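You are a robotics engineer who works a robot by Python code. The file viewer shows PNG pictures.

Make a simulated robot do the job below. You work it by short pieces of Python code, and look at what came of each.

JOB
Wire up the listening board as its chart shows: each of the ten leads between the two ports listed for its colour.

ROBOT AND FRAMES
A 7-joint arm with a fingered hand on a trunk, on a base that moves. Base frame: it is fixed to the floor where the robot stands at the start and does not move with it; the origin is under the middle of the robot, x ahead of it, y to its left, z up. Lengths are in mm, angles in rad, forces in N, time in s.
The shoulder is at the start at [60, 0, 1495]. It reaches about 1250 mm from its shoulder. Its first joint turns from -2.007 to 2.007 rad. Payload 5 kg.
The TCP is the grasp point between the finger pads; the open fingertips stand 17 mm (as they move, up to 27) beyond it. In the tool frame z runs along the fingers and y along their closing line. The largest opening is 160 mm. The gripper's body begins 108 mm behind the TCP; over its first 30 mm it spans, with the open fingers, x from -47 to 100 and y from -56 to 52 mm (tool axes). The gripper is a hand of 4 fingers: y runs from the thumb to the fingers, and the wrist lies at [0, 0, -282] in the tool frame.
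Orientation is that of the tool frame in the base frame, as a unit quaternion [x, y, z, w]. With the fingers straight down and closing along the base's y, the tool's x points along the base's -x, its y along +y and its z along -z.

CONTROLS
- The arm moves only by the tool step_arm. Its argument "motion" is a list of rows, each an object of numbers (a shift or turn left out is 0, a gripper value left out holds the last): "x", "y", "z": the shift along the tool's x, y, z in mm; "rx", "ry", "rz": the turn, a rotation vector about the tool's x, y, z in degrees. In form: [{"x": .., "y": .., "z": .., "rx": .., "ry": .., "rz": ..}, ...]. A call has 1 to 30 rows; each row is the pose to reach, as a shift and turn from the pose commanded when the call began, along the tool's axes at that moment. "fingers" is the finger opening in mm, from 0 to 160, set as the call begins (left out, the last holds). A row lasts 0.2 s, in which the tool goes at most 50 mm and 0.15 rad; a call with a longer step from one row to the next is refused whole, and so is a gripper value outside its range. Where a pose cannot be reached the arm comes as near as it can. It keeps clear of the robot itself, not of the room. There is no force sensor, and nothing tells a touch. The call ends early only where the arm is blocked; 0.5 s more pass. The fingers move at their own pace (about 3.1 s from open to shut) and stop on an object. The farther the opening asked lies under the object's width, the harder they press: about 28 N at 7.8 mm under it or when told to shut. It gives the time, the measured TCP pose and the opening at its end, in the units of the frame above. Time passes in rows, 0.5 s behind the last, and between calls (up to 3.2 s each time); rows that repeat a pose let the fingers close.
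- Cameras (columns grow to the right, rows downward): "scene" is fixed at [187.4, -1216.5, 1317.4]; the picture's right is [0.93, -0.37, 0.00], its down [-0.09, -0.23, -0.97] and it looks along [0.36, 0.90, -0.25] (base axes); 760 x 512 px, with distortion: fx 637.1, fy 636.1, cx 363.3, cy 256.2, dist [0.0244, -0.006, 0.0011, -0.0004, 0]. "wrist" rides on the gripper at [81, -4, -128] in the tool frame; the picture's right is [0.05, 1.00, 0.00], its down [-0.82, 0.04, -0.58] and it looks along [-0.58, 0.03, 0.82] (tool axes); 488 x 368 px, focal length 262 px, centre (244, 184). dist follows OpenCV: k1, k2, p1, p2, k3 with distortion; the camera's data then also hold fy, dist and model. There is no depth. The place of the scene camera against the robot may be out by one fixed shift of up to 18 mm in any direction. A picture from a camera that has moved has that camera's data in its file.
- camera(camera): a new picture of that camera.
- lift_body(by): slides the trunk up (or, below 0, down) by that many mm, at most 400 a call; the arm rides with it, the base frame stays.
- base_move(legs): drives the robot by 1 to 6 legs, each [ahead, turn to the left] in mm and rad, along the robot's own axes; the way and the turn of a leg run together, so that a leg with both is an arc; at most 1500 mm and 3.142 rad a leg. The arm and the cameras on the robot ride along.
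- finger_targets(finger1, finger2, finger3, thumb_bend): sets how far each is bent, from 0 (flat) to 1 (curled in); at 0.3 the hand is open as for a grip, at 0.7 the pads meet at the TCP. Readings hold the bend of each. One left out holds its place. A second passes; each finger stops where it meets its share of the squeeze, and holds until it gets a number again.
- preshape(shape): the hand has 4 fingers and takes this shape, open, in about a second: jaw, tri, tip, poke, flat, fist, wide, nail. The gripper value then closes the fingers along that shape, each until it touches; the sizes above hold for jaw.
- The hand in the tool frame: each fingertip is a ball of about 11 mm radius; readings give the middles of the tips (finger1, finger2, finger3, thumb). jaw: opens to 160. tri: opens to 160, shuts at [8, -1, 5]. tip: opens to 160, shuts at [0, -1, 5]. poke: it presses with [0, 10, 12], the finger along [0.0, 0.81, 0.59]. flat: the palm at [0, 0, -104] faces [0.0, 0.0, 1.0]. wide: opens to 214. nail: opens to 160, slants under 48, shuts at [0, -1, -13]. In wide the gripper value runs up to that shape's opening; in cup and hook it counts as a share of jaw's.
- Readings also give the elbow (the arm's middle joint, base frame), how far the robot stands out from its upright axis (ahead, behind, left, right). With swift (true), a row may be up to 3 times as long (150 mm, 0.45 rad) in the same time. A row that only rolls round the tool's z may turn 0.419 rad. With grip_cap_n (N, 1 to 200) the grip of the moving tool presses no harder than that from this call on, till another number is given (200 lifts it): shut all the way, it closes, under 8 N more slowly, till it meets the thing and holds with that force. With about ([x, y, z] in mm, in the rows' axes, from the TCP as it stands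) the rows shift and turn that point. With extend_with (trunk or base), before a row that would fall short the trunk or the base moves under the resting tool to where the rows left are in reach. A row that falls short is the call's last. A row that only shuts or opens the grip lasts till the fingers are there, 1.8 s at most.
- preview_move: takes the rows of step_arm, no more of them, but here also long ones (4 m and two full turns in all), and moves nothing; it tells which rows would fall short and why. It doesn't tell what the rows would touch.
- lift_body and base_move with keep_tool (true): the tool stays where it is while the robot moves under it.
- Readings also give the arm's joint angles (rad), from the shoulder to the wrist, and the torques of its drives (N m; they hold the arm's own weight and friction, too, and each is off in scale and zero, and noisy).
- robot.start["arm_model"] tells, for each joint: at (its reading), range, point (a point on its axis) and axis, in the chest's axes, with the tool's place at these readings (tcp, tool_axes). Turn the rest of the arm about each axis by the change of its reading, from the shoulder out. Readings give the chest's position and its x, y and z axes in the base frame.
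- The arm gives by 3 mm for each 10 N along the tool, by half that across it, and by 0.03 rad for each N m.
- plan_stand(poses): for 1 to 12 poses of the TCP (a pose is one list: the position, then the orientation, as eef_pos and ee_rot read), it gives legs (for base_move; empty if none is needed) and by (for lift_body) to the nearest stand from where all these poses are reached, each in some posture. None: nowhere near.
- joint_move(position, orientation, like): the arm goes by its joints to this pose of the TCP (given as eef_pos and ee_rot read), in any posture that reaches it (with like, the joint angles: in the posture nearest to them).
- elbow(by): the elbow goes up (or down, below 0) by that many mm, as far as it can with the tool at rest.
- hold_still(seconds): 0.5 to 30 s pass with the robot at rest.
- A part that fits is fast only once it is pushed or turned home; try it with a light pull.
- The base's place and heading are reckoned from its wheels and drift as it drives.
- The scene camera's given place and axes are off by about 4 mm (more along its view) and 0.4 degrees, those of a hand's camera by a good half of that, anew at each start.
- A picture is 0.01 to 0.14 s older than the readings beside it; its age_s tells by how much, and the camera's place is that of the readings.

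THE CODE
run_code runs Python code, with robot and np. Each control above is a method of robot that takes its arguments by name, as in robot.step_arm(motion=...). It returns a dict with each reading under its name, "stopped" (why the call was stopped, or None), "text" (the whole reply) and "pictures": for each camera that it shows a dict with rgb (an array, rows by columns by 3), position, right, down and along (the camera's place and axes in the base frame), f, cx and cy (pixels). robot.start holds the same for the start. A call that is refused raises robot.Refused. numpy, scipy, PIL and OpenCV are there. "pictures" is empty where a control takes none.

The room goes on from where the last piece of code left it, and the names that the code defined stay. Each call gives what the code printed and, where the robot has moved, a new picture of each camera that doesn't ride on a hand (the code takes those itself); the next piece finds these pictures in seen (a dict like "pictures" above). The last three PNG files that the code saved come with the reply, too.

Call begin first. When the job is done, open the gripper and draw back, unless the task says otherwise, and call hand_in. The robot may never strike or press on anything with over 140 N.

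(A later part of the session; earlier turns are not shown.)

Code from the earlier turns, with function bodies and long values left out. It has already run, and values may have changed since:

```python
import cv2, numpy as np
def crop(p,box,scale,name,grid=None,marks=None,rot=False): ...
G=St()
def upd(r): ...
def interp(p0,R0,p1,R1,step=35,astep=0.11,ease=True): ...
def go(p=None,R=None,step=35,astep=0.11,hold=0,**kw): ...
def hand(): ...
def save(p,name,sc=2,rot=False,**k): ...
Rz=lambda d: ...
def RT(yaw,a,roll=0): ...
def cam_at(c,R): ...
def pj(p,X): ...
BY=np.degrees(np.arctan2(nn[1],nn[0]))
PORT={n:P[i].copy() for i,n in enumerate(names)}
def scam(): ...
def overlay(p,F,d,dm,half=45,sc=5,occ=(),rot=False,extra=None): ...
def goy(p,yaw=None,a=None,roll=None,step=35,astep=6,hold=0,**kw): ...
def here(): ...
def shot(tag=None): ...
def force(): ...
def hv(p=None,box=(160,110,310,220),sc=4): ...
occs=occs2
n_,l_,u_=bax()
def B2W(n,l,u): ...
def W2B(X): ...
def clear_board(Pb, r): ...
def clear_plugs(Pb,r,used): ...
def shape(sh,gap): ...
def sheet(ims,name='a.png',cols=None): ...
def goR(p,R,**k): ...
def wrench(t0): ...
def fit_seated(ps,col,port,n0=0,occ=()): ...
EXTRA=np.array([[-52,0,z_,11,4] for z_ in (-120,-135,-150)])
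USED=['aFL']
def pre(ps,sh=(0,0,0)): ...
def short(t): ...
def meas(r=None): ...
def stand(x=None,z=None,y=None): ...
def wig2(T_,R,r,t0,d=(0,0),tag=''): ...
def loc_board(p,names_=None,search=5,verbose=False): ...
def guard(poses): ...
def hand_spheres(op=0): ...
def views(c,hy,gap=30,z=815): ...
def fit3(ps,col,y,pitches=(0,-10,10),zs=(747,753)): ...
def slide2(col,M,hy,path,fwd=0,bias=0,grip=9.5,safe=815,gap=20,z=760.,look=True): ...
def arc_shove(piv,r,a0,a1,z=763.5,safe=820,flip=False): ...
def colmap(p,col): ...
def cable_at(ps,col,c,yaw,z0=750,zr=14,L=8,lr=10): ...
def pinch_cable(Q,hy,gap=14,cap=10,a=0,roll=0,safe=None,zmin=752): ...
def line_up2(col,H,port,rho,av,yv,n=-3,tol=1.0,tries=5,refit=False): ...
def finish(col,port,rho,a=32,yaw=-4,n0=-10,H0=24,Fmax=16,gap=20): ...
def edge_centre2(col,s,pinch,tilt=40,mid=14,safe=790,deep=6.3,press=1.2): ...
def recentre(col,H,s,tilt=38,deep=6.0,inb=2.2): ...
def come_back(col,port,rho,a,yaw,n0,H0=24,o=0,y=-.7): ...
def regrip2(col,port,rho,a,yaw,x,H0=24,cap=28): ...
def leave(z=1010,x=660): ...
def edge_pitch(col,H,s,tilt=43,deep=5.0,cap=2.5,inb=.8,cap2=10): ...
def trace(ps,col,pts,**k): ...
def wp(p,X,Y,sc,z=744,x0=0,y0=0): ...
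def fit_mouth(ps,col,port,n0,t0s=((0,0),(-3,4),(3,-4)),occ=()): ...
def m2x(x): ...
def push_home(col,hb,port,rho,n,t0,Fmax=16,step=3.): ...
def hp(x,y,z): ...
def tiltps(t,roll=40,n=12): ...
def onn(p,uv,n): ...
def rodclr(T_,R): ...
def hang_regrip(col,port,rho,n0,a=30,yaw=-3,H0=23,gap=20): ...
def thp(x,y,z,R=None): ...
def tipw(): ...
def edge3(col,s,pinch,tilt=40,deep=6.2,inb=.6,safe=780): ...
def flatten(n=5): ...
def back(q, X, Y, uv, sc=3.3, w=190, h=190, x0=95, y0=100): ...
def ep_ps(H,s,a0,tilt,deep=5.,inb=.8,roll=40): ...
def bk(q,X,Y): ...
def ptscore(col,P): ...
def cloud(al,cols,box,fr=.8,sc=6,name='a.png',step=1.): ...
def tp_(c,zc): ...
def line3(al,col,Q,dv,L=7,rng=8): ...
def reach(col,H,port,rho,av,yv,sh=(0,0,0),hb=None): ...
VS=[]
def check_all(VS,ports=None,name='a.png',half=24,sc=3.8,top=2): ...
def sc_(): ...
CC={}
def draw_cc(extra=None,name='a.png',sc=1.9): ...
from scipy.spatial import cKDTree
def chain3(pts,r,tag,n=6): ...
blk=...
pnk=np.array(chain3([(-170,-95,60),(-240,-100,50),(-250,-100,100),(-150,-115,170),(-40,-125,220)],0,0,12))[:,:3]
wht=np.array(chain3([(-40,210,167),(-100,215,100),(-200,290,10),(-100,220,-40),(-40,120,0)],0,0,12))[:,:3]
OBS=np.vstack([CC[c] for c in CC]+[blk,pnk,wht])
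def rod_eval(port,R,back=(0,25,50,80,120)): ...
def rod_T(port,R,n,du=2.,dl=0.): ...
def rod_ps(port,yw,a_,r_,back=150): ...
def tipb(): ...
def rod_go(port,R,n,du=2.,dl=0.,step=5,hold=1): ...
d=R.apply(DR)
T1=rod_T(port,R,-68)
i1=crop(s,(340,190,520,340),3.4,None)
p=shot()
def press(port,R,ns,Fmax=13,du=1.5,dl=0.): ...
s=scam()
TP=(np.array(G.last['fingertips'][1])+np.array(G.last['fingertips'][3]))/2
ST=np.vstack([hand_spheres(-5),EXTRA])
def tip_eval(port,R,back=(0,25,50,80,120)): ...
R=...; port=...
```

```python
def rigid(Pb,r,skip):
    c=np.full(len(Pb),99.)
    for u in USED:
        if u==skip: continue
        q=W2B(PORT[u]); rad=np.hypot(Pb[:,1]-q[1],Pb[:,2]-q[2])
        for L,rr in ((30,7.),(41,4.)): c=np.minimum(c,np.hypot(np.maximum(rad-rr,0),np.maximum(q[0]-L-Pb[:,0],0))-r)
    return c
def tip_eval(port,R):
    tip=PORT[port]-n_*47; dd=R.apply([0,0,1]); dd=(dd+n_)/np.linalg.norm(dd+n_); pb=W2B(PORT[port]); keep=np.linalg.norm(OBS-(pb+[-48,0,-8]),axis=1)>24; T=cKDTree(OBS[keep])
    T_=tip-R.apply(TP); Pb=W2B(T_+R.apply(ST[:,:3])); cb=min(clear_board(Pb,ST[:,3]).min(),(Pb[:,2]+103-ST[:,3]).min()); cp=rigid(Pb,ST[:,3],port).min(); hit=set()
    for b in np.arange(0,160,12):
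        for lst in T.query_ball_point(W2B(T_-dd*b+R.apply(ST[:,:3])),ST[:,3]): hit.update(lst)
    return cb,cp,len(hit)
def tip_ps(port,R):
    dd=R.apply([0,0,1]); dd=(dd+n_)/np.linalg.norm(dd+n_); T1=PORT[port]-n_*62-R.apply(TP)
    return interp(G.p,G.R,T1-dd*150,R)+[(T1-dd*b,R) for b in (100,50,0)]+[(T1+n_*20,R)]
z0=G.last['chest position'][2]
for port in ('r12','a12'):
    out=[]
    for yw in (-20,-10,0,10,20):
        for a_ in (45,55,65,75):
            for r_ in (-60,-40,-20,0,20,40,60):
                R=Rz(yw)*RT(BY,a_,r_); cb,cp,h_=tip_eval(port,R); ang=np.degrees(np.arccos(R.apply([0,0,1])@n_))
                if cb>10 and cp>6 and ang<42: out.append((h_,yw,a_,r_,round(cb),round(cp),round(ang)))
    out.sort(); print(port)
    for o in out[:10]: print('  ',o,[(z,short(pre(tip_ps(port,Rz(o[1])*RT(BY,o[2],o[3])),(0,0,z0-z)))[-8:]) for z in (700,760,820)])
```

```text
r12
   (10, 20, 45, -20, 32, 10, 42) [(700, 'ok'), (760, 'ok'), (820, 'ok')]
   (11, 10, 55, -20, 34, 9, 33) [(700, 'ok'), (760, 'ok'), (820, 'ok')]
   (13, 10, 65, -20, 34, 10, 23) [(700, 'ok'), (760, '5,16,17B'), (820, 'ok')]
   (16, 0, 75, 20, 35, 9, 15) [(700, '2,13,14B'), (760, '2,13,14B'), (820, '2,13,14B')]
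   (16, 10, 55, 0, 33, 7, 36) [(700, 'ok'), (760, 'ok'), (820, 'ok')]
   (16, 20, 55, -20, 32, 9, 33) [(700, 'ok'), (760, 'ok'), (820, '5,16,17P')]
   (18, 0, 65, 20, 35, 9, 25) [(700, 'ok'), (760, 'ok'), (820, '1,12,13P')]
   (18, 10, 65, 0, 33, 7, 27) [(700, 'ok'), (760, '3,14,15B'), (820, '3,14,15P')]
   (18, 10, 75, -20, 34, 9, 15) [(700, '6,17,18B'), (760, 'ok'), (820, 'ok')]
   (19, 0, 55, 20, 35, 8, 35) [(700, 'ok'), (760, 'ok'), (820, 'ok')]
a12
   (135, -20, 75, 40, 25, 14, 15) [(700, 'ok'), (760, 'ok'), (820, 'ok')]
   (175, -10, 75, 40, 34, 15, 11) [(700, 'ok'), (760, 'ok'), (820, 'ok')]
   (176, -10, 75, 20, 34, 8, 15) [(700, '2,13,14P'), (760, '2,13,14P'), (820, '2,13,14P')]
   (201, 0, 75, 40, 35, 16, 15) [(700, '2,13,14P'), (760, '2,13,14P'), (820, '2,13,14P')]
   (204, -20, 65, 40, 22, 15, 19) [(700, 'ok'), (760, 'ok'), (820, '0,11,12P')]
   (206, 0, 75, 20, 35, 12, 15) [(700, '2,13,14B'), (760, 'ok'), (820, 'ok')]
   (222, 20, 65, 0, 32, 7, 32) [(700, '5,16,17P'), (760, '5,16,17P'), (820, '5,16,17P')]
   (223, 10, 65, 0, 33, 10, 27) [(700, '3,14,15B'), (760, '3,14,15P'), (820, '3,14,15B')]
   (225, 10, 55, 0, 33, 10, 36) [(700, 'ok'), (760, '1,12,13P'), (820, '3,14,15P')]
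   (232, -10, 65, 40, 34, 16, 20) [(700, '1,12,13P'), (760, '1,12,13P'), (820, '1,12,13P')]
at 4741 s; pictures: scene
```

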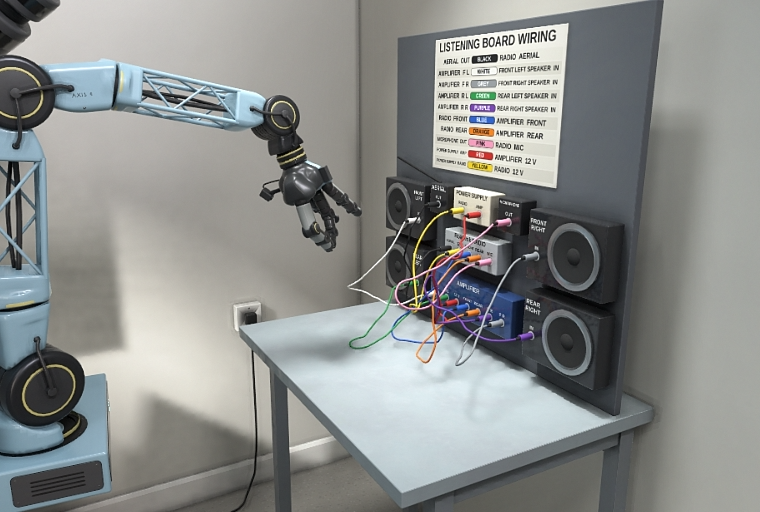

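```python
def padb():
    pm,Rm=meas(); t=np.array(G.last['fingertips']); return W2B(pm+Rm.apply((t[1]+t[3])/2))
def pad_go(port,R,n,du=0.,dl=0.,step=4,hold=2):
    goR(PORT[port]+n_*n+u_*du+l_*dl-R.apply(TP),R,step=step,hold=hold); return padb()-W2B(PORT[port])
stand(z=770); port='r12'; R=RT(BY,55,20); dd=R.apply([0,0,1]); dd=(dd+n_)/np.linalg.norm(dd+n_); T1=PORT[port]-n_*66-R.apply(TP)
goy(T1-dd*150+l_*25,BY,55,20,step=15,astep=4,hold=1); ims=[]
goy(T1-dd*55+l_*25,step=8,hold=2); ims.append(save(shot(),None,1.25,rot=True))
goy(T1-dd*20,step=5,hold=2); ims.append(save(shot(),None,1.25,rot=True))
print(pad_go(port,R,-66)); p=shot(); pm,Rm,_,_=loc_board(p,verbose=True); print(W2B(pm+Rm.apply(TP))-W2B(PORT[port])); hand()
sheet(ims+[save(p,None,1.25,rot=True,marks=pj(p,np.array([PORT[port]-n_*41.5])))])
```

```text
trunk kept to [0.2 0.  0.4] [-0.03 -0.   -0.17] [-47.4, 2.1, 0.006] 772.9 None
[-67.55   1.01   1.04]
loc {'a12': 35, 'aF': 32, 'aFR': 38, 'aR': 25, 'aRL': 33, 'aRR': 34, 'psA': 29, 'psR': 18, 'sFL': 39} [ 0.59 -0.3   0.03] [-0.03 -0.04 -0.07] mad 0.09
[-67.01   0.64   1.07]
fingers gap 125.6 bend [0.0, 0.71, 0.0, 0.7] tips [[30.1, 125.8, -15.9], [-0.6, 5.0, 6.0], [-30.7, 126.0, -16.4], [0.2, -10.5, 3.1]]
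at 4754 s; pictures: scene, a.png
```

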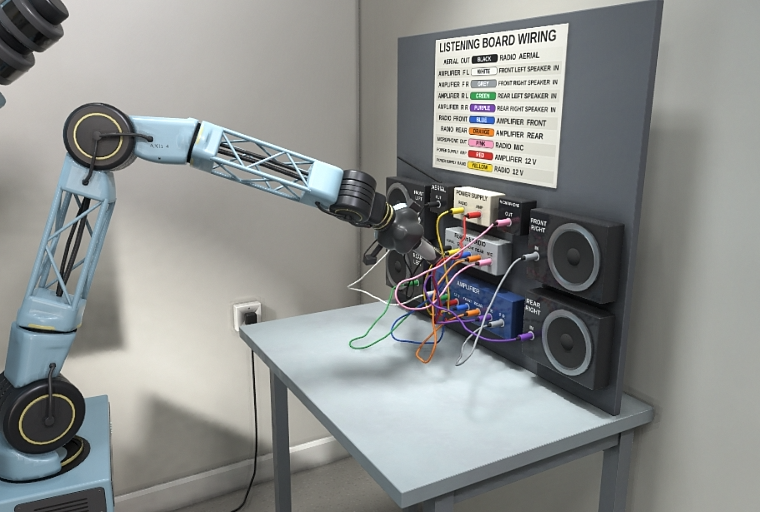

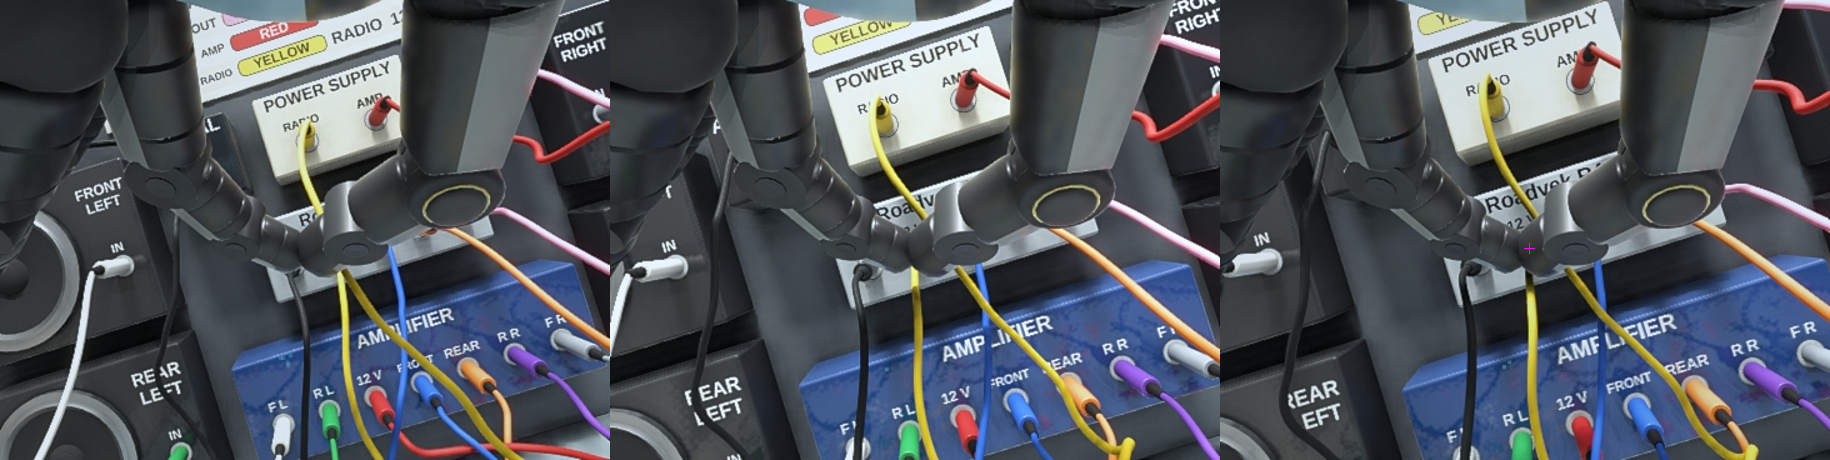

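```python
def press2(port,R,ns,Fmax=13,du=0.,dl=0.):
    t0=force()
    for n in ns:
        tb=pad_go(port,R,n,du,dl,step=3,hold=2); F=wrench(t0); print(n,'pads',tb.round(1),'F',F.round(1),G.last['fingertips'][1],G.last['fingertips'][3])
        if F[0]>Fmax or np.abs(F[1:]).max()>10 or np.abs(tb[1:]-[dl,du]).max()>5: break
    return t0
t0=press2(port,R,[-60,-56,-53,-51,-49,-47,-45,-43],du=-.5)
sheet([hv(box=(170,90,320,220),sc=4)])
```

```text
-60 pads [-61.    0.9  -0.6] F [0.  0.4 0.1] [-0.6, 5.0, 6.0] [0.2, -10.5, 3.1]
-56 pads [-56.9   0.5   0.2] F [-0.2  0.3 -0. ] [-0.6, 5.0, 6.0] [0.2, -10.5, 3.1]
-53 pads [-53.9   0.2   1.1] F [-0.1  0.6  0.7] [-0.6, 5.0, 6.0] [0.2, -10.5, 3.1]
-51 pads [-53.6   2.2   0.8] F [1.3 0.3 0.1] [-0.6, 5.0, 6.0] [0.2, -10.5, 3.1]
-49 pads [-50.8   1.5  -1.3] F [ 2.7 -0.5  1.2] [-0.6, 5.0, 6.0] [0.2, -10.5, 3.1]
-47 pads [-50.    1.6   0. ] F [ 5.  -0.7  1.2] [-0.2, 5.1, 5.0] [0.2, -9.2, 2.7]
-45 pads [-48.9   1.3   1.1] F [ 8.9 -0.1  0.6] [-0.2, 5.1, 5.0] [0.2, -9.2, 2.7]
-43 pads [-48.6   0.8   1.1] F [12.6 -0.1  0.8] [-0.2, 5.1, 5.0] [0.2, -9.2, 2.7]
at 4760 s; pictures: scene, a.png
```

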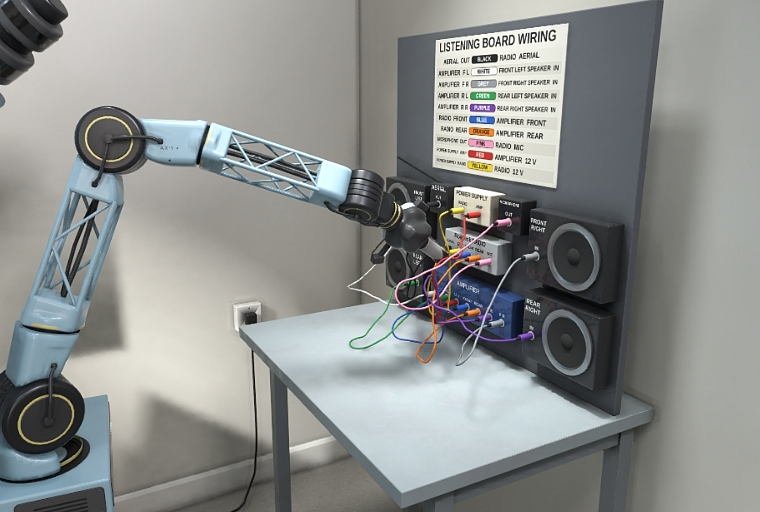

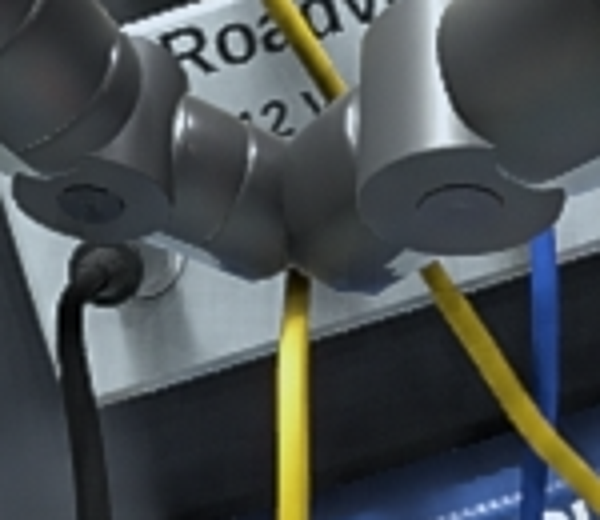

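```python
e,F=wig2(PORT[port]-n_*42-u_*.5-R.apply(TP),R,1.2,t0,tag='wig'); print(padb()-W2B(PORT[port]))
print(pad_go(port,R,-62,du=0,step=4,hold=1)); ims=[]
goy(T1-dd*25+l_*8,step=5,hold=1); goy(T1-dd*70+l_*28,step=7,hold=2); ims.append(save(shot(),None,1.2,rot=True))
goy(T1-dd*110+l_*60+u_*10,BY-8,25,0,step=8,astep=4,hold=2); p=shot(); loc_board(p,verbose=True); ims.append(save(p,None,1.2,rot=True))
for col,pt in (('yellow','r12'),('black','rAer'),('blue','rF'),('yellow','psR')):
    x,s_,m=fit_seated([p],col,pt,n0=-.5,occ=occs(p)); print(pt,x.round(1),round(s_,2))
    if pt=='r12': ims.append(overlay(p,*m,half=35,sc=6,rot=True))
sheet(ims)
```

```text
wig lag [-7.  -0.3  2.9] F [15. -0. -1.]
[-49.78  -0.08   2.4 ]
[-62.66   1.66   0.31]
loc {'aer': 36, 'psR': 21, 'rAer': 35} [-0.7  -0.59 -0.17] [ 0.05  0.01 -0.02] mad 0.09
r12 [-3.4  0.  -0.  -0.   0.1] 0.88
rAer [-1.   0.1 -0.1 -0.4  0.5] 1.41
rF [-1.9 -0.   0.   0.2  0.1] 0.11
psR [ 0.1 -0.   0.   0.8 -0. ] 1.13
at 4770 s; pictures: scene, a.png
```

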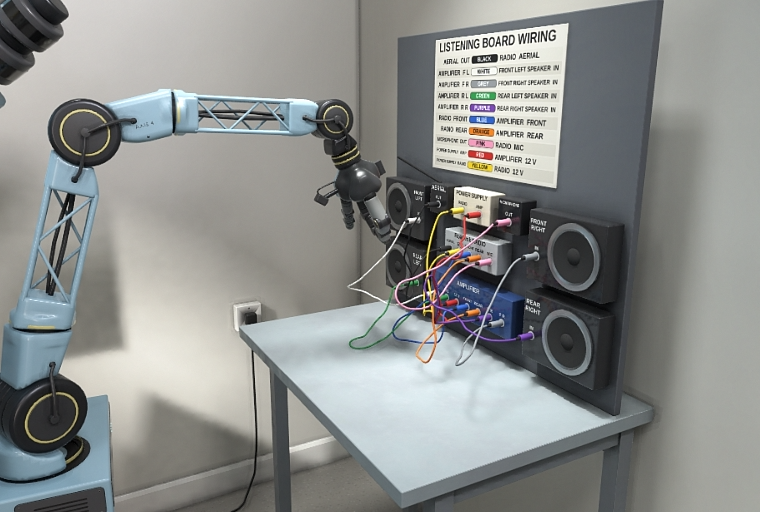

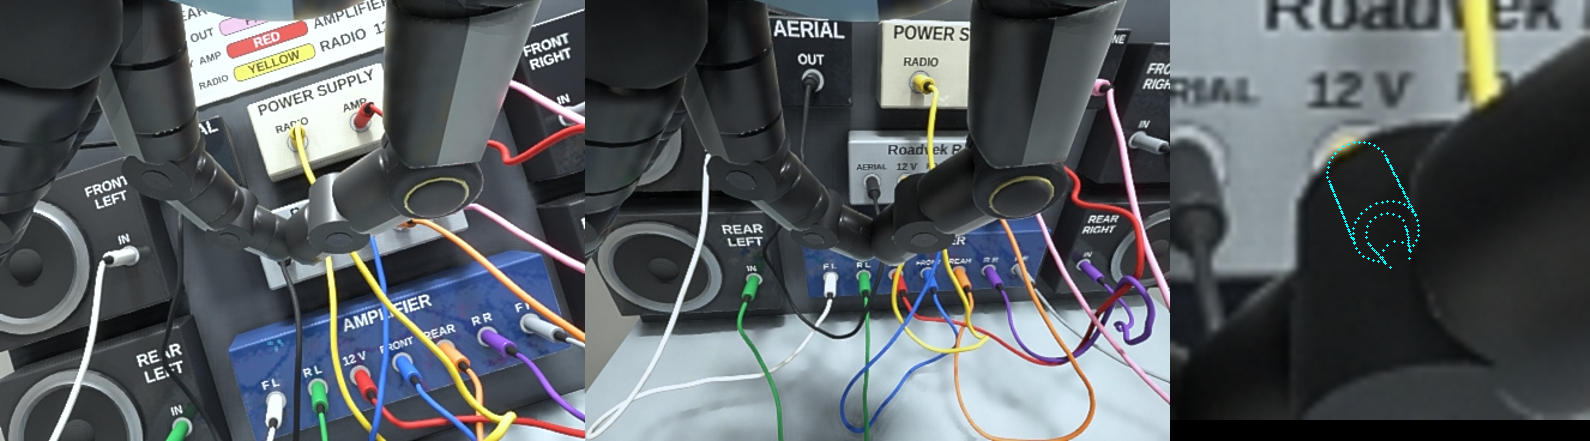

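```python
LAB=np.concatenate([[c]*len(CC[c]) for c in CC]+[['black']*len(blk),['pink']*len(pnk),['white']*len(wht)]); T=cKDTree(OBS); port='a12'
def hits(R):
    dd=R.apply([0,0,1]); dd=(dd+n_)/np.linalg.norm(dd+n_); T_=PORT[port]-n_*47-R.apply(TP); out={}
    for b in np.arange(0,160,12):
        for tg,lst in zip(ST[:,4],T.query_ball_point(W2B(T_-dd*b+R.apply(ST[:,:3])),ST[:,3])):
            for i in lst: out.setdefault((str(LAB[i]),int(tg)),set()).add(i)
    return {k:len(v) for k,v in sorted(out.items())}
z0=G.last['chest position'][2]
for o in ((-20,75,40),(-10,75,40),(-20,65,40),(-10,60,30),(0,55,20),(0,55,0),(10,55,0)):
    R=Rz(o[0])*RT(BY,o[1],o[2]); print(o,np.round(tip_eval(port,R)),hits(R),[(z,short(pre(tip_ps(port,R),(0,0,z0-z)))[-6:]) for z in (690,730,770)])
R=Rz(-20)*RT(BY,72,40); T_=PORT[port]-n_*49-R.apply(TP); sheet(draw_cc(np.c_[W2B(T_+R.apply(ST[:,:3])),ST[:,3]],sc=1.9))
```

```text
(-20, 75, 40) [ 25.  14. 135.] {('black', 1): 5, ('black', 2): 3, ('blue', 1): 30, ('red', 0): 26, ('yellow', 0): 59, ('yellow', 1): 37} [(690, 'ok'), (730, '14,15P'), (770, '14,15P')]
(-10, 75, 40) [ 34.  15. 175.] {('black', 1): 4, ('black', 2): 3, ('blue', 1): 39, ('red', 0): 30, ('yellow', 0): 68, ('yellow', 1): 56} [(690, '14,15P'), (730, '14,15P'), (770, '14,15P')]
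(-20, 65, 40) [ 22.  15. 204.] {('black', 1): 6, ('black', 2): 3, ('blue', 1): 35, ('red', 0): 26, ('yellow', 0): 97, ('yellow', 1): 62} [(690, '13,14B'), (730, '13,14B'), (770, '13,14P')]
(-10, 60, 30) [ 34.  13. 287.] {('black', 1): 5, ('black', 2): 3, ('blue', 0): 3, ('blue', 1): 40, ('red', 0): 29, ('yellow', 0): 166, ('yellow', 1): 60, ('yellow', 4): 17} [(690, 'ok'), (730, '11,12P'), (770, '11,12P')]
(0, 55, 20) [ 35.  11. 314.] {('black', 1): 5, ('black', 2): 3, ('blue', 0): 16, ('blue', 1): 43, ('red', 0): 28, ('yellow', 0): 127, ('yellow', 1): 53, ('yellow', 4): 70} [(690, 'ok'), (730, 'ok'), (770, 'ok')]
(0, 55, 0) [ 35.   8. 252.] {('black', 1): 3, ('black', 2): 3, ('black', 3): 3, ('blue', 0): 23, ('blue', 1): 26, ('green', 1): 9, ('red', 0): 24, ('yellow', 0): 105, ('yellow', 1): 21, ('yellow', 4): 62} [(690, 'ok'), (730, 'ok'), (770, 'ok')]
(10, 55, 0) [ 33.  10. 225.] {('black', 1): 5, ('black', 3): 2, ('blue', 0): 10, ('blue', 1): 40, ('green', 1): 1, ('red', 0): 24, ('yellow', 0): 79, ('yellow', 1): 21, ('yellow', 4): 68} [(690, 'ok'), (730, 'ok'), (770, ',9,10P')]
at 4770 s; pictures: scene, a.png
```

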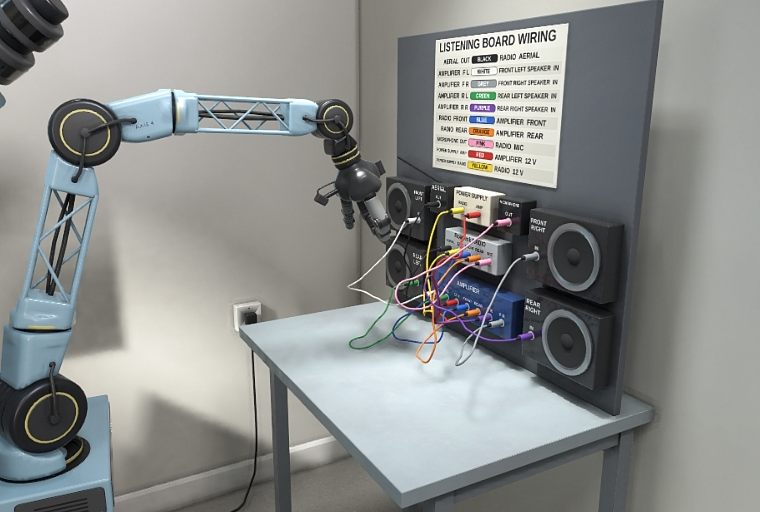

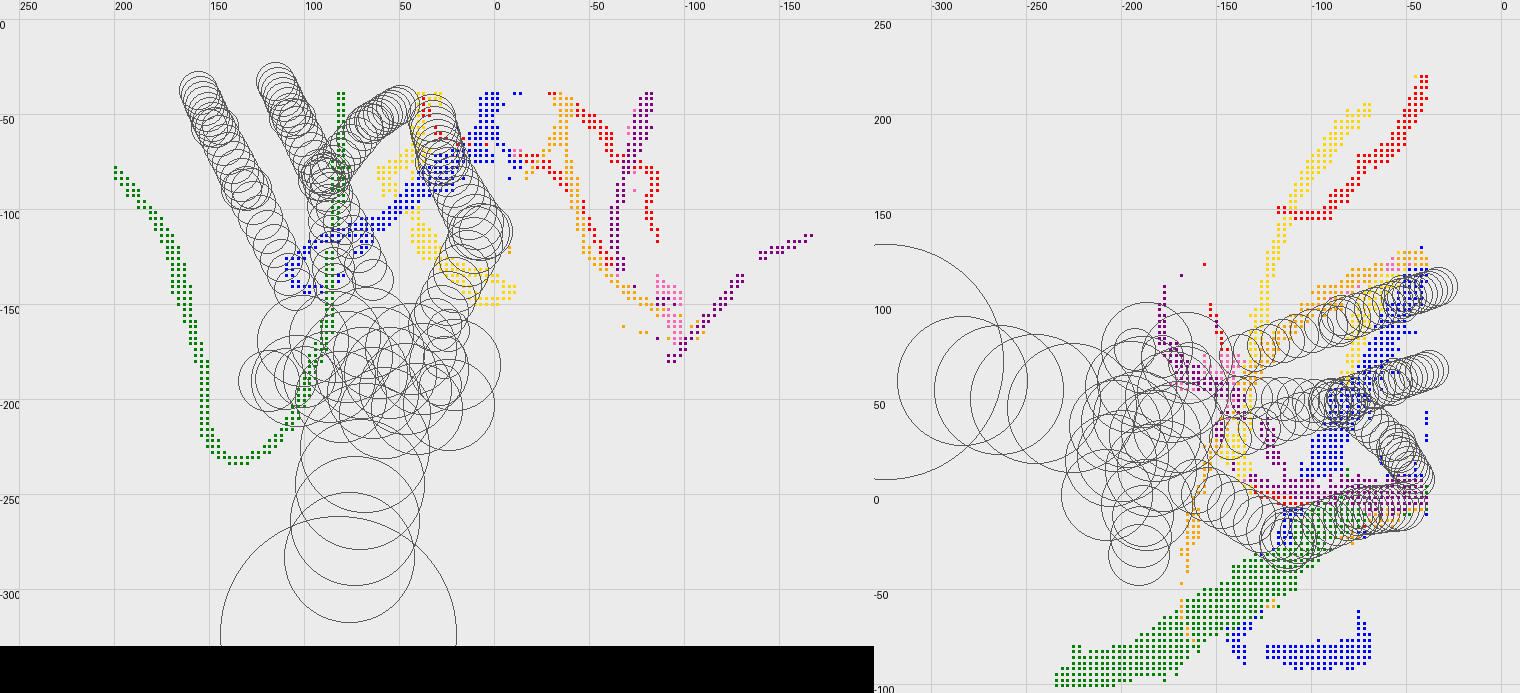

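```python
R=RT(BY,57,20); dd=R.apply([0,0,1]); dd=(dd+n_)/np.linalg.norm(dd+n_); T1=PORT[port]-n_*66-R.apply(TP)
goy(T1-dd*150+l_*10,BY,40,15,step=12,astep=4,hold=1); stand(z=720); ims=[]
goy(T1-dd*110+l_*10,BY,57,20,step=10,astep=4,hold=1); t0=force()
goy(T1-dd*45+l_*10,step=7,hold=2); ims.append(save(shot(),None,1.25,rot=True))
goy(T1-dd*15+l_*3,step=4,hold=2); ims.append(save(shot(),None,1.25,rot=True))
print(pad_go(port,R,-66),wrench(t0).round(1)); p=shot(); pm,Rm,_,_=loc_board(p,verbose=True); print(W2B(pm+Rm.apply(TP))-W2B(PORT[port])); hand()
sheet(ims+[save(p,None,1.25,rot=True,marks=pj(p,np.array([PORT[port]-n_*42.5])))])
```

```text
trunk kept to [-1.1 -2.1  1.1] [-0.15  0.24 -0.13] [-47.4, 2.1, 0.006] 721.4 None
[-67.42  -0.22  -0.94] [-9.7 -0.5  6.6]
loc {'aFL': 45, 'aRL': 8, 'r12': 30, 'rAer': 22, 'rF': 9, 'rMic': 13, 'rR': 33, 'sRL': 33} [-0.07 -0.05  0.4 ] [-0.12 -0.01  0.01] mad 0.08
[-66.7   -0.47  -0.58]
fingers gap 124.4 bend [0.0, 0.72, 0.0, 0.71] tips [[30.1, 125.8, -15.9], [0.3, 4.1, 5.1], [-30.7, 126.0, -16.4], [0.2, -9.2, 2.7]]
at 4781 s; pictures: scene, a.png
```

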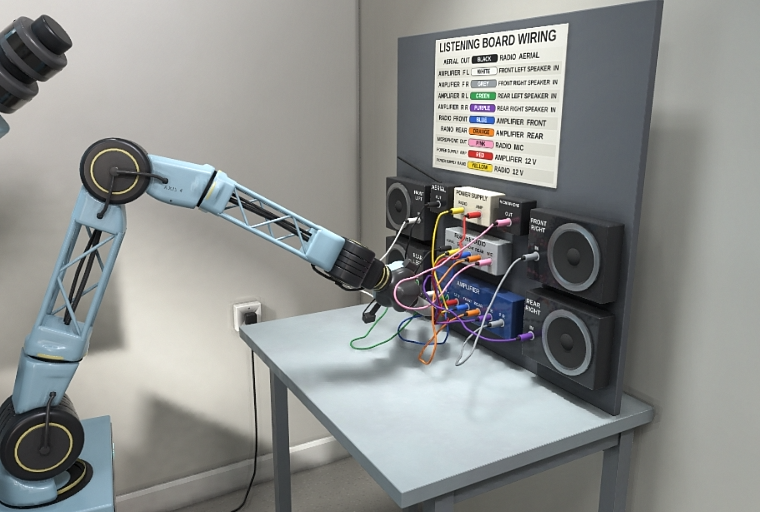

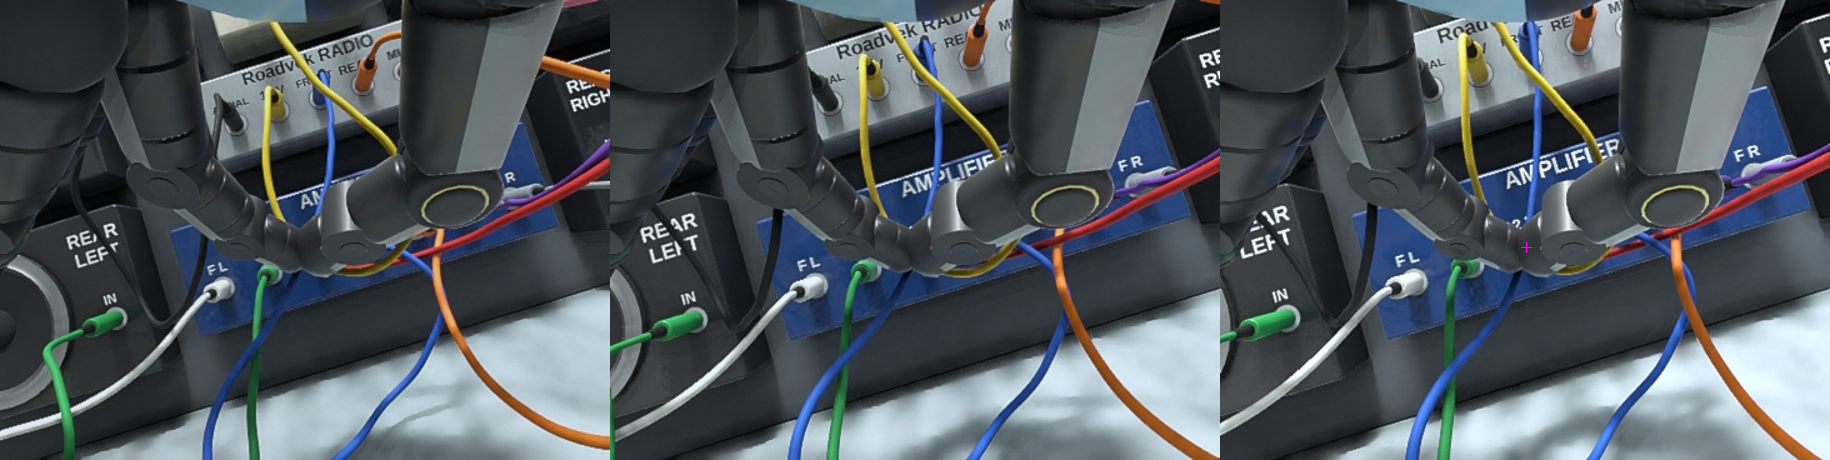

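```python
t0=press2(port,R,[-62,-59,-56,-54,-52,-50,-48,-46,-44,-42],du=0,dl=.5)
sheet([hv(box=(150,70,340,240),sc=3.6),crop(scam(),(400,265,500,345),7.5,None)])
```

```text
-62 pads [-62.6   0.7  -0. ] F [2.4 0.3 0.7] [0.3, 4.1, 5.1] [0.2, -9.2, 2.7]
-59 pads [-61.5   2.1   0.4] F [3.3 0.6 0.7] [0.3, 4.1, 5.1] [0.2, -9.2, 2.7]
-56 pads [-58.9   1.5  -0.6] F [ 1.8 -0.1  1.7] [0.3, 4.1, 5.1] [0.2, -9.2, 2.7]
-54 pads [-56.4   1.8  -0. ] F [ 3.9 -0.2  0.6] [0.3, 4.1, 5.1] [0.2, -9.2, 2.7]
-52 pads [-57.   -0.1   0.4] F [ 6.7 -0.7  1.7] [0.3, 4.1, 5.1] [0.2, -9.2, 2.7]
-50 pads [-54.8   0.4  -0.2] F [ 6.6 -0.6  1.7] [0.3, 4.1, 5.1] [0.2, -9.2, 2.7]
-48 pads [-53.6   0.1   0.7] F [13.  -0.1  1.4] [0.3, 4.1, 5.1] [0.2, -9.2, 2.7]
-46 pads [-52.3   0.5  -0.3] F [18.6  0.4  2.6] [0.3, 4.1, 5.1] [0.2, -9.2, 2.7]
at 4787 s; pictures: scene, a.png
```

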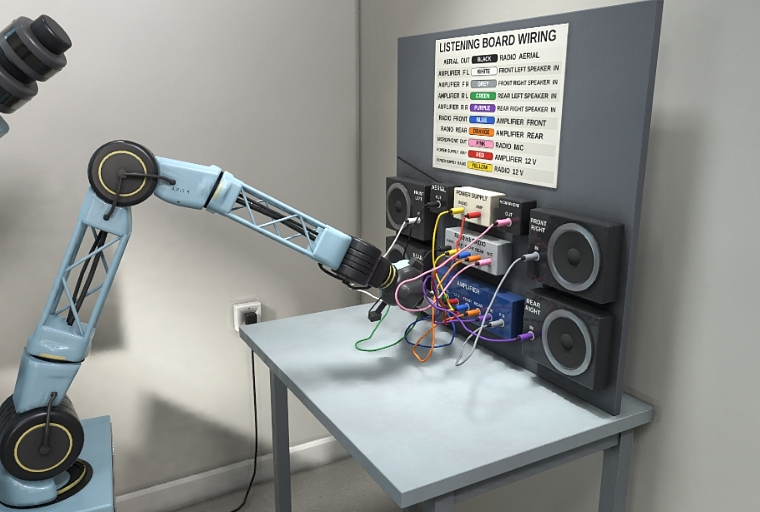

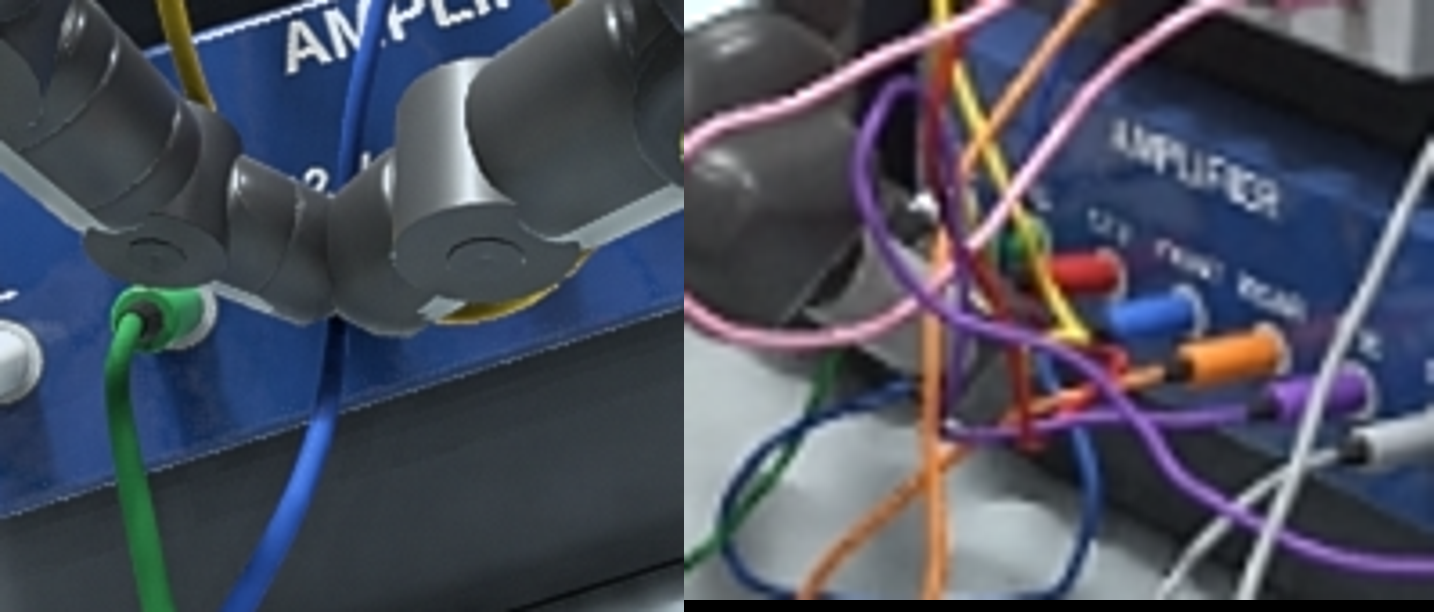

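```python
print(pad_go(port,R,-64,du=0,step=4,hold=1)); ims=[]
for b,dl in ((20,3),(55,10),(110,10)):
    goy(T1-dd*b+l_*dl,step=5,hold=2); ims.append(save(shot(),None,1.25,rot=True))
sheet(ims); crop(scam(),(320,190,560,390),4,'b.png')
```

```text
[-65.17   1.74   0.57]
at 4795 s; pictures: scene, a.png, b.png
```

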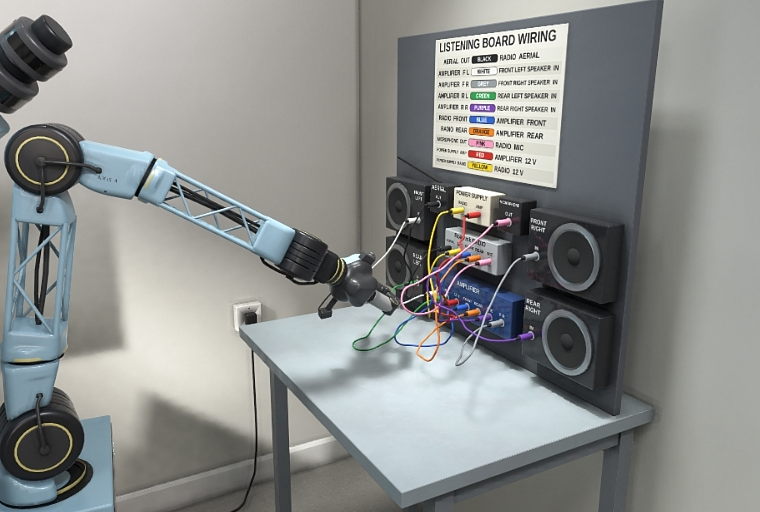

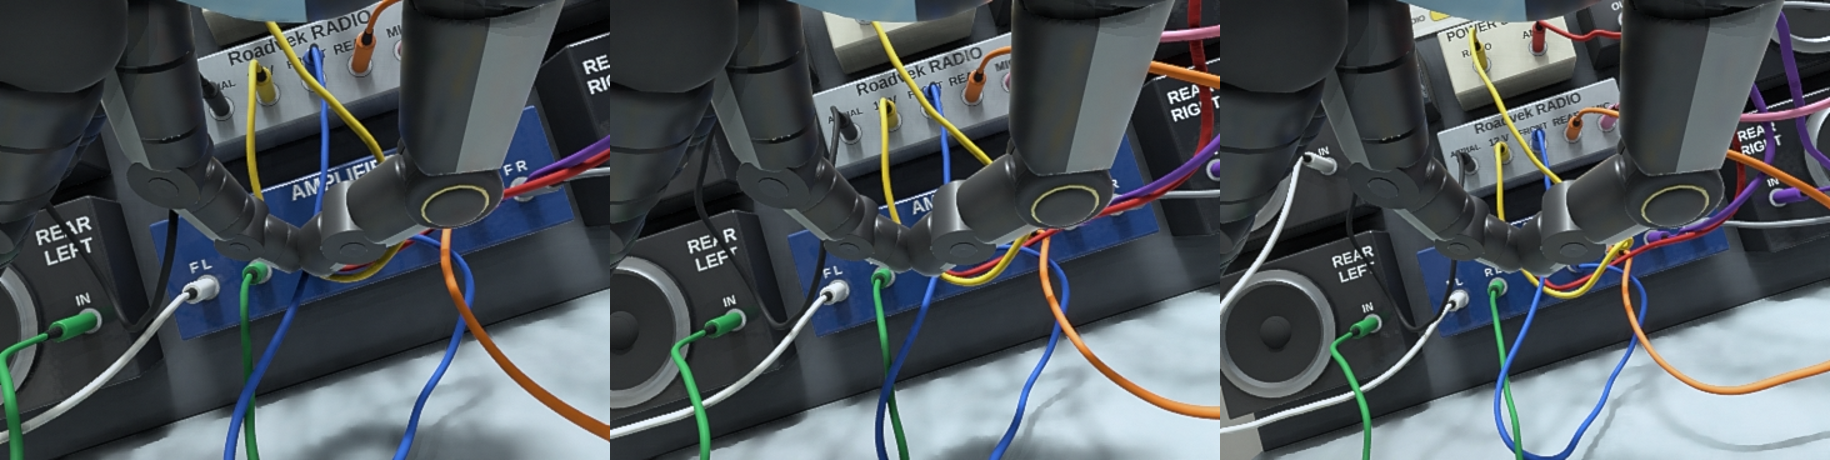

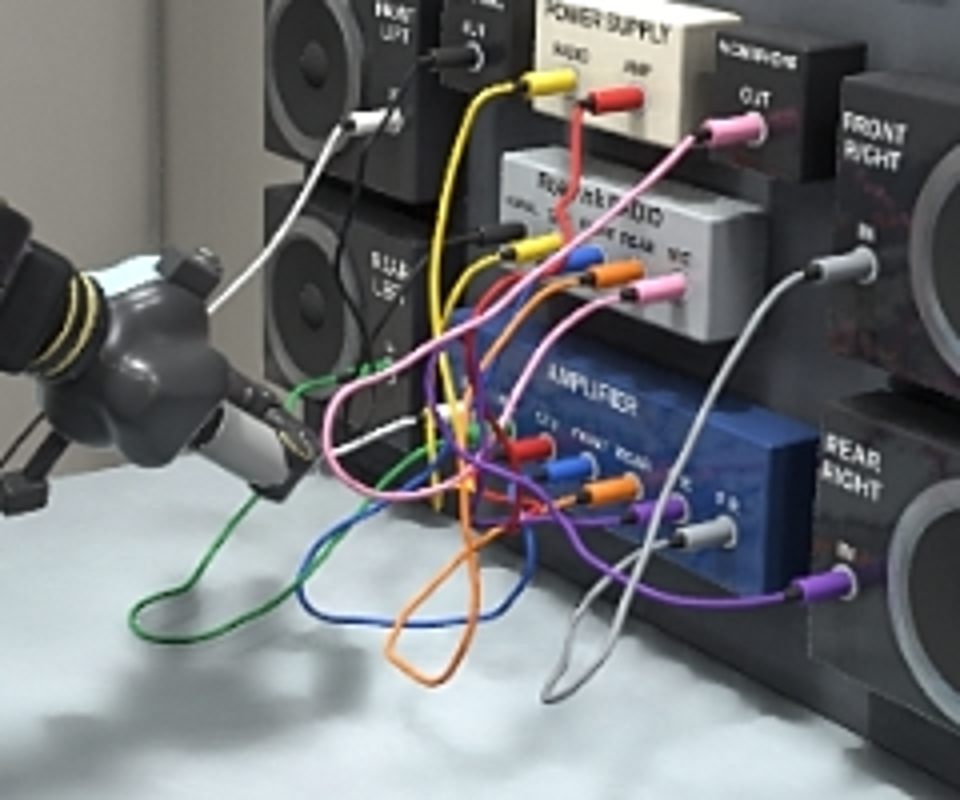

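```python
import inspect
print(here(), G.margin, G.mode)
```

```text
[732.02  16.72 875.22] -99 tip
at 4795 s; pictures: none, as the robot has not moved
```

```python
G.margin=1
print(G.yaw,G.a,G.roll)
r=goy(here()-n_*60+np.array([0,0,40]),step=20)
print(here(), r.get('stopped'))
r=goy([620,30,1030],None,15,0,step=25)
print(here(), r.get('stopped'), G.last['chest position'])
```

```text
6.455554251068036 57.00000000000001 20.000000000000004
[672.9   10.63 914.91] None
[ 620.55   29.8  1030.1 ] None [-45.4, 1.1, 718.3]
at 4799 s; pictures: scene
```

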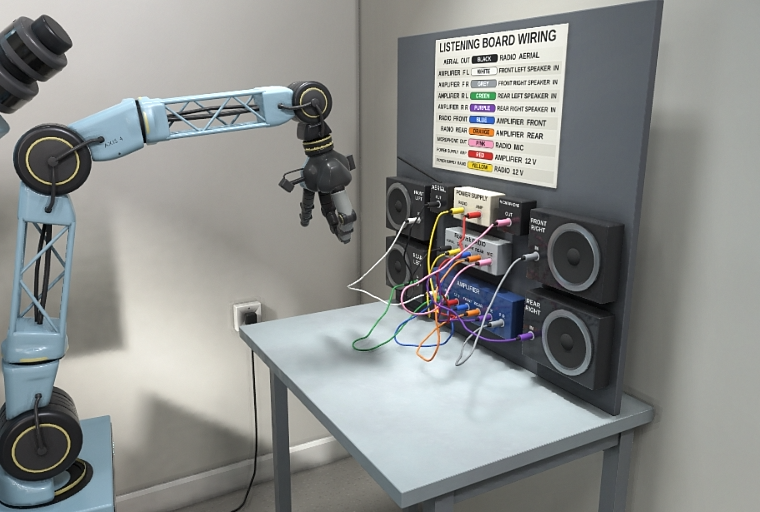

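```python
stand(z=1000); print(G.last['chest position'], here())
stand(z=1000); print(G.last['chest position'], here())
r=goy([660,-60,1130],-90,15,0,step=25); print(here(), r.get('stopped'))
stand(z=1000); print(G.last['chest position'], here())
```

```text
trunk kept to [-1.3  0.8 -1.2] [-0.21  0.03 -0.47] [-47.4, 2.1, 0.006] 1000.4 None
[-45.7, 0.7, 1000.4] [ 619.3   30.6 1028.9]
[-45.7, 0.7, 1000.4] [ 619.3   30.6 1028.9]
[ 660.85  -59.25 1131.25] None
[-45.7, 0.7, 1000.4] [ 660.85  -59.25 1131.25]
at 4807 s; pictures: scene
```

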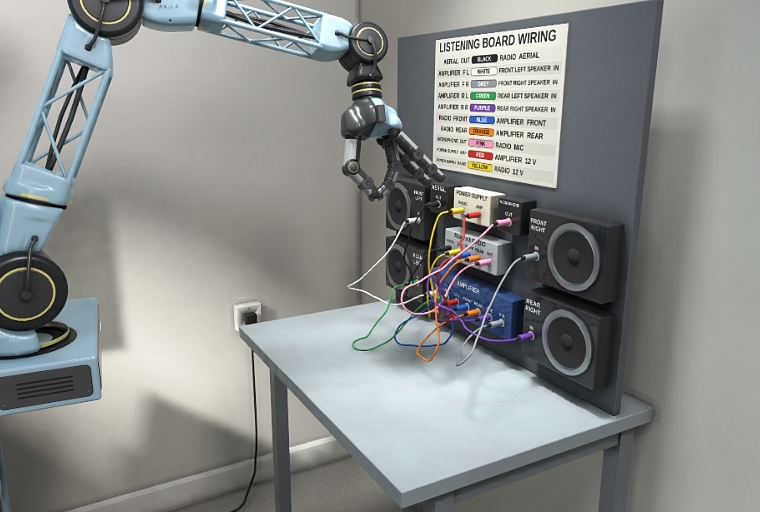

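```python
r=upd(robot.preshape(shape='wide')); print(r['fingertips'])
```

```text
[[29.8, 120.3, -13.3], [0.3, 109.2, -5.5], [-30.5, 116.4, -9.0], [0.2, -111.6, -9.7]]
at 4808 s; pictures: scene
```

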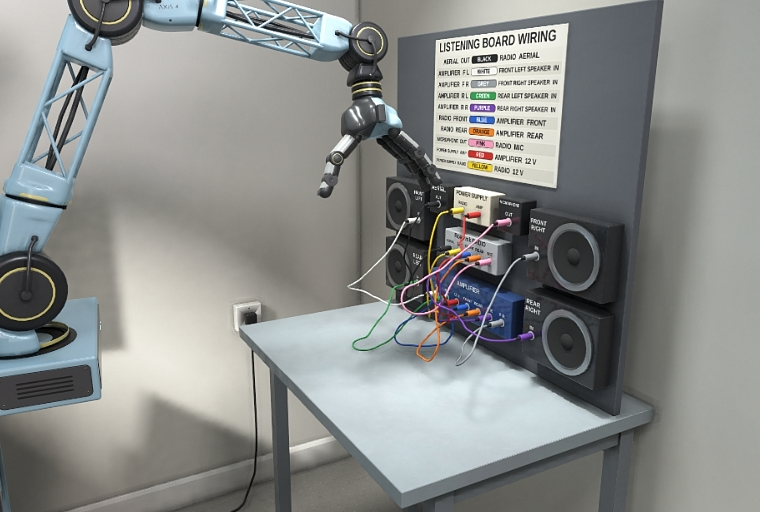

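```python
r=goy([680,-60,1130],-173.5,-25,0,step=20); print(here(), r.get('stopped'))
VS_old=VS; VS=[]
R=RT(-173.5,-50)
for l in (-190,-90,0,90,190):
    r=goy(cam_at(B2W(-135,l,385),R),-173.5,-50,0,step=20,hold=2); print(l,here(),r.get('stopped')); VS.append(shot())
for q in VS: print(loc_board(q)[2:])
check_all(VS)
```

```text
[ 679.85  -59.55 1130.3 ] None
-190 [ 843.6  -208.13 1083.84] None
Traceback (most recent call last):
  File "code454", line 5, in <module>
    r=goy(cam_at(B2W(-135,l,385),R),-173.5,-50,0,step=20,hold=2); print(l,here(),r.get('stopped')); VS.append(shot())
  File "code20", line 11, in goy
    r=run_poses(ps+[ps[-1]]*hold,**kw); G.yaw,G.a,G.roll=yaw,a,roll
  File "code148", line 13, in run_poses
    if w<G.margin and w<guard([(G.p,G.R)])-.3: raise RuntimeError('guard: board clearance %.1f'%w)
                                               ^^^^^^^^^^^^^^^^^^^^^^^^^^^^^^^^^^^^^^^^^^^^^^^^^^^
RuntimeError: guard: board clearance -5.5
at 4815 s; pictures: scene
```

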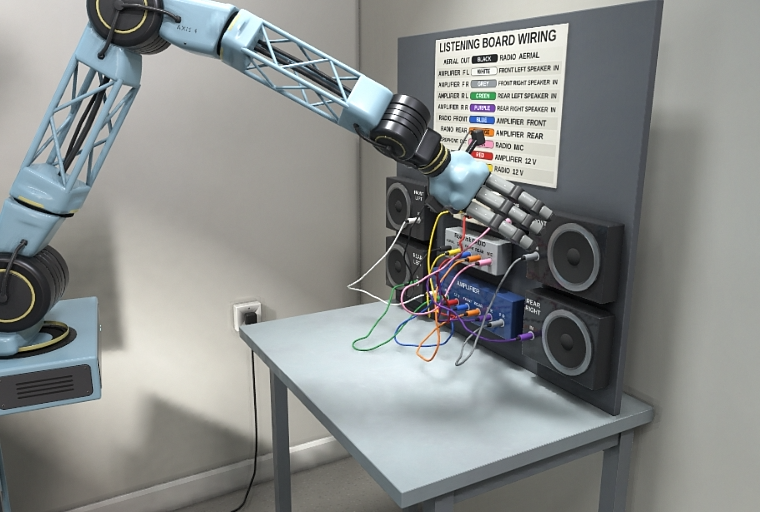

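```python
print(G.mode, guard([(G.p,G.R)]), G.last['fingertips'])
for q in VS_old+VS: print(q['meas'][0].round(1), q['meas'][1].as_quat().round(3), q['tips'])
print([k for k in vars(G)] if hasattr(G,'__dict__') else '')
```

```text
tip 30.38771911179493 [[29.8, 119.1, -11.7], [0.0, 119.0, -11.4], [-29.5, 118.1, -12.5], [0.0, -119.7, -16.1]]
[ 844.4 -207.1 1086.8] [ 0.91  0.05  0.42 -0.02] [[30.3, 119.2, -11.8], [-0.4, 117.9, -10.4], [-30.4, 119.6, -11.8], [0.6, -120.5, -16.4]]
[ 832.5 -106.8 1084.9] [ 0.91  0.05  0.42 -0.02] [[30.3, 119.2, -11.8], [-0.4, 117.9, -10.4], [-30.4, 119.6, -11.8], [0.6, -120.5, -16.4]]
[ 823.   -18.8 1084.4] [ 0.91  0.05  0.42 -0.02] [[30.3, 119.2, -11.8], [-0.4, 117.9, -10.4], [-30.4, 119.6, -11.8], [0.6, -120.5, -16.4]]
[ 812.9   71.6 1084.2] [ 0.91  0.05  0.42 -0.02] [[30.3, 119.2, -11.8], [-0.4, 117.9, -10.4], [-30.4, 119.6, -11.8], [0.6, -120.5, -16.4]]
[ 801.5  171.7 1084.2] [ 0.91  0.05  0.42 -0.02] [[30.3, 119.2, -11.8], [-0.4, 117.9, -10.4], [-30.4, 119.6, -11.8], [0.6, -120.5, -16.4]]
[ 843.4 -209.7 1083.9] [ 0.91  0.05  0.42 -0.02] [[29.8, 119.1, -11.7], [0.0, 119.0, -11.4], [-29.5, 118.1, -12.5], [0.0, -119.7, -16.1]]
['p', 'R', 'last', 'log', 'off', 'yaw', 'a', 'roll', 'tips', 'roff', 'dr', 'margin', 'mode']
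at 4815 s; pictures: none, as the robot has not moved
```

```python
R=RT(-173.5,-50)
for nn_,uu in ((-135,385),(-145,385),(-150,395),(-135,400),(-145,400),(-160,385)):
    print(nn_,uu,[round(float(guard([(cam_at(B2W(nn_,l,uu),R)-G.off,R)])),1) for l in range(-190,200,20)])
```

```text
-135 385 [29.2, 12.8, -3.0, -1.5, -3.1, 0.7, 8.6, -5.4, 2.6, -4.1, -5.4, 2.6, -4.1, 3.3, 4.6, -5.6, 4.5, -3.8, 6.2, 18.6]
-145 385 [33.2, 15.9, 1.0, 2.0, 1.0, 5.2, 11.6, -0.4, 5.2, 0.5, -0.4, 5.2, 0.5, 8.2, 7.4, -0.5, 6.6, 0.6, 11.3, 23.6]
-150 395 [38.5, 21.9, 10.7, 11.3, 11.0, 13.7, 18.3, 9.8, 13.5, 10.7, 9.8, 13.5, 10.7, 16.4, 15.1, 9.7, 14.7, 10.8, 19.5, 31.8]
-135 400 [37.4, 21.8, 10.4, 11.0, 11.2, 14.0, 18.2, 9.4, 13.3, 10.9, 9.4, 13.3, 10.9, 16.2, 14.9, 9.3, 14.9, 10.9, 18.5, 28.5]
-145 400 [39.3, 23.0, 12.1, 12.7, 12.6, 15.2, 19.5, 11.2, 14.8, 12.3, 11.2, 14.8, 12.3, 17.8, 16.4, 11.2, 16.1, 12.4, 20.7, 32.5]
-160 385 [99.0, 99.0, 99.0, 99.0, 99.0, 99.0, 99.0, 99.0, 99.0, 99.0, 99.0, 99.0, 99.0, 99.0, 99.0, 99.0, 99.0, 99.0, 99.0, 99.0]
at 4815 s; pictures: none, as the robot has not moved
```

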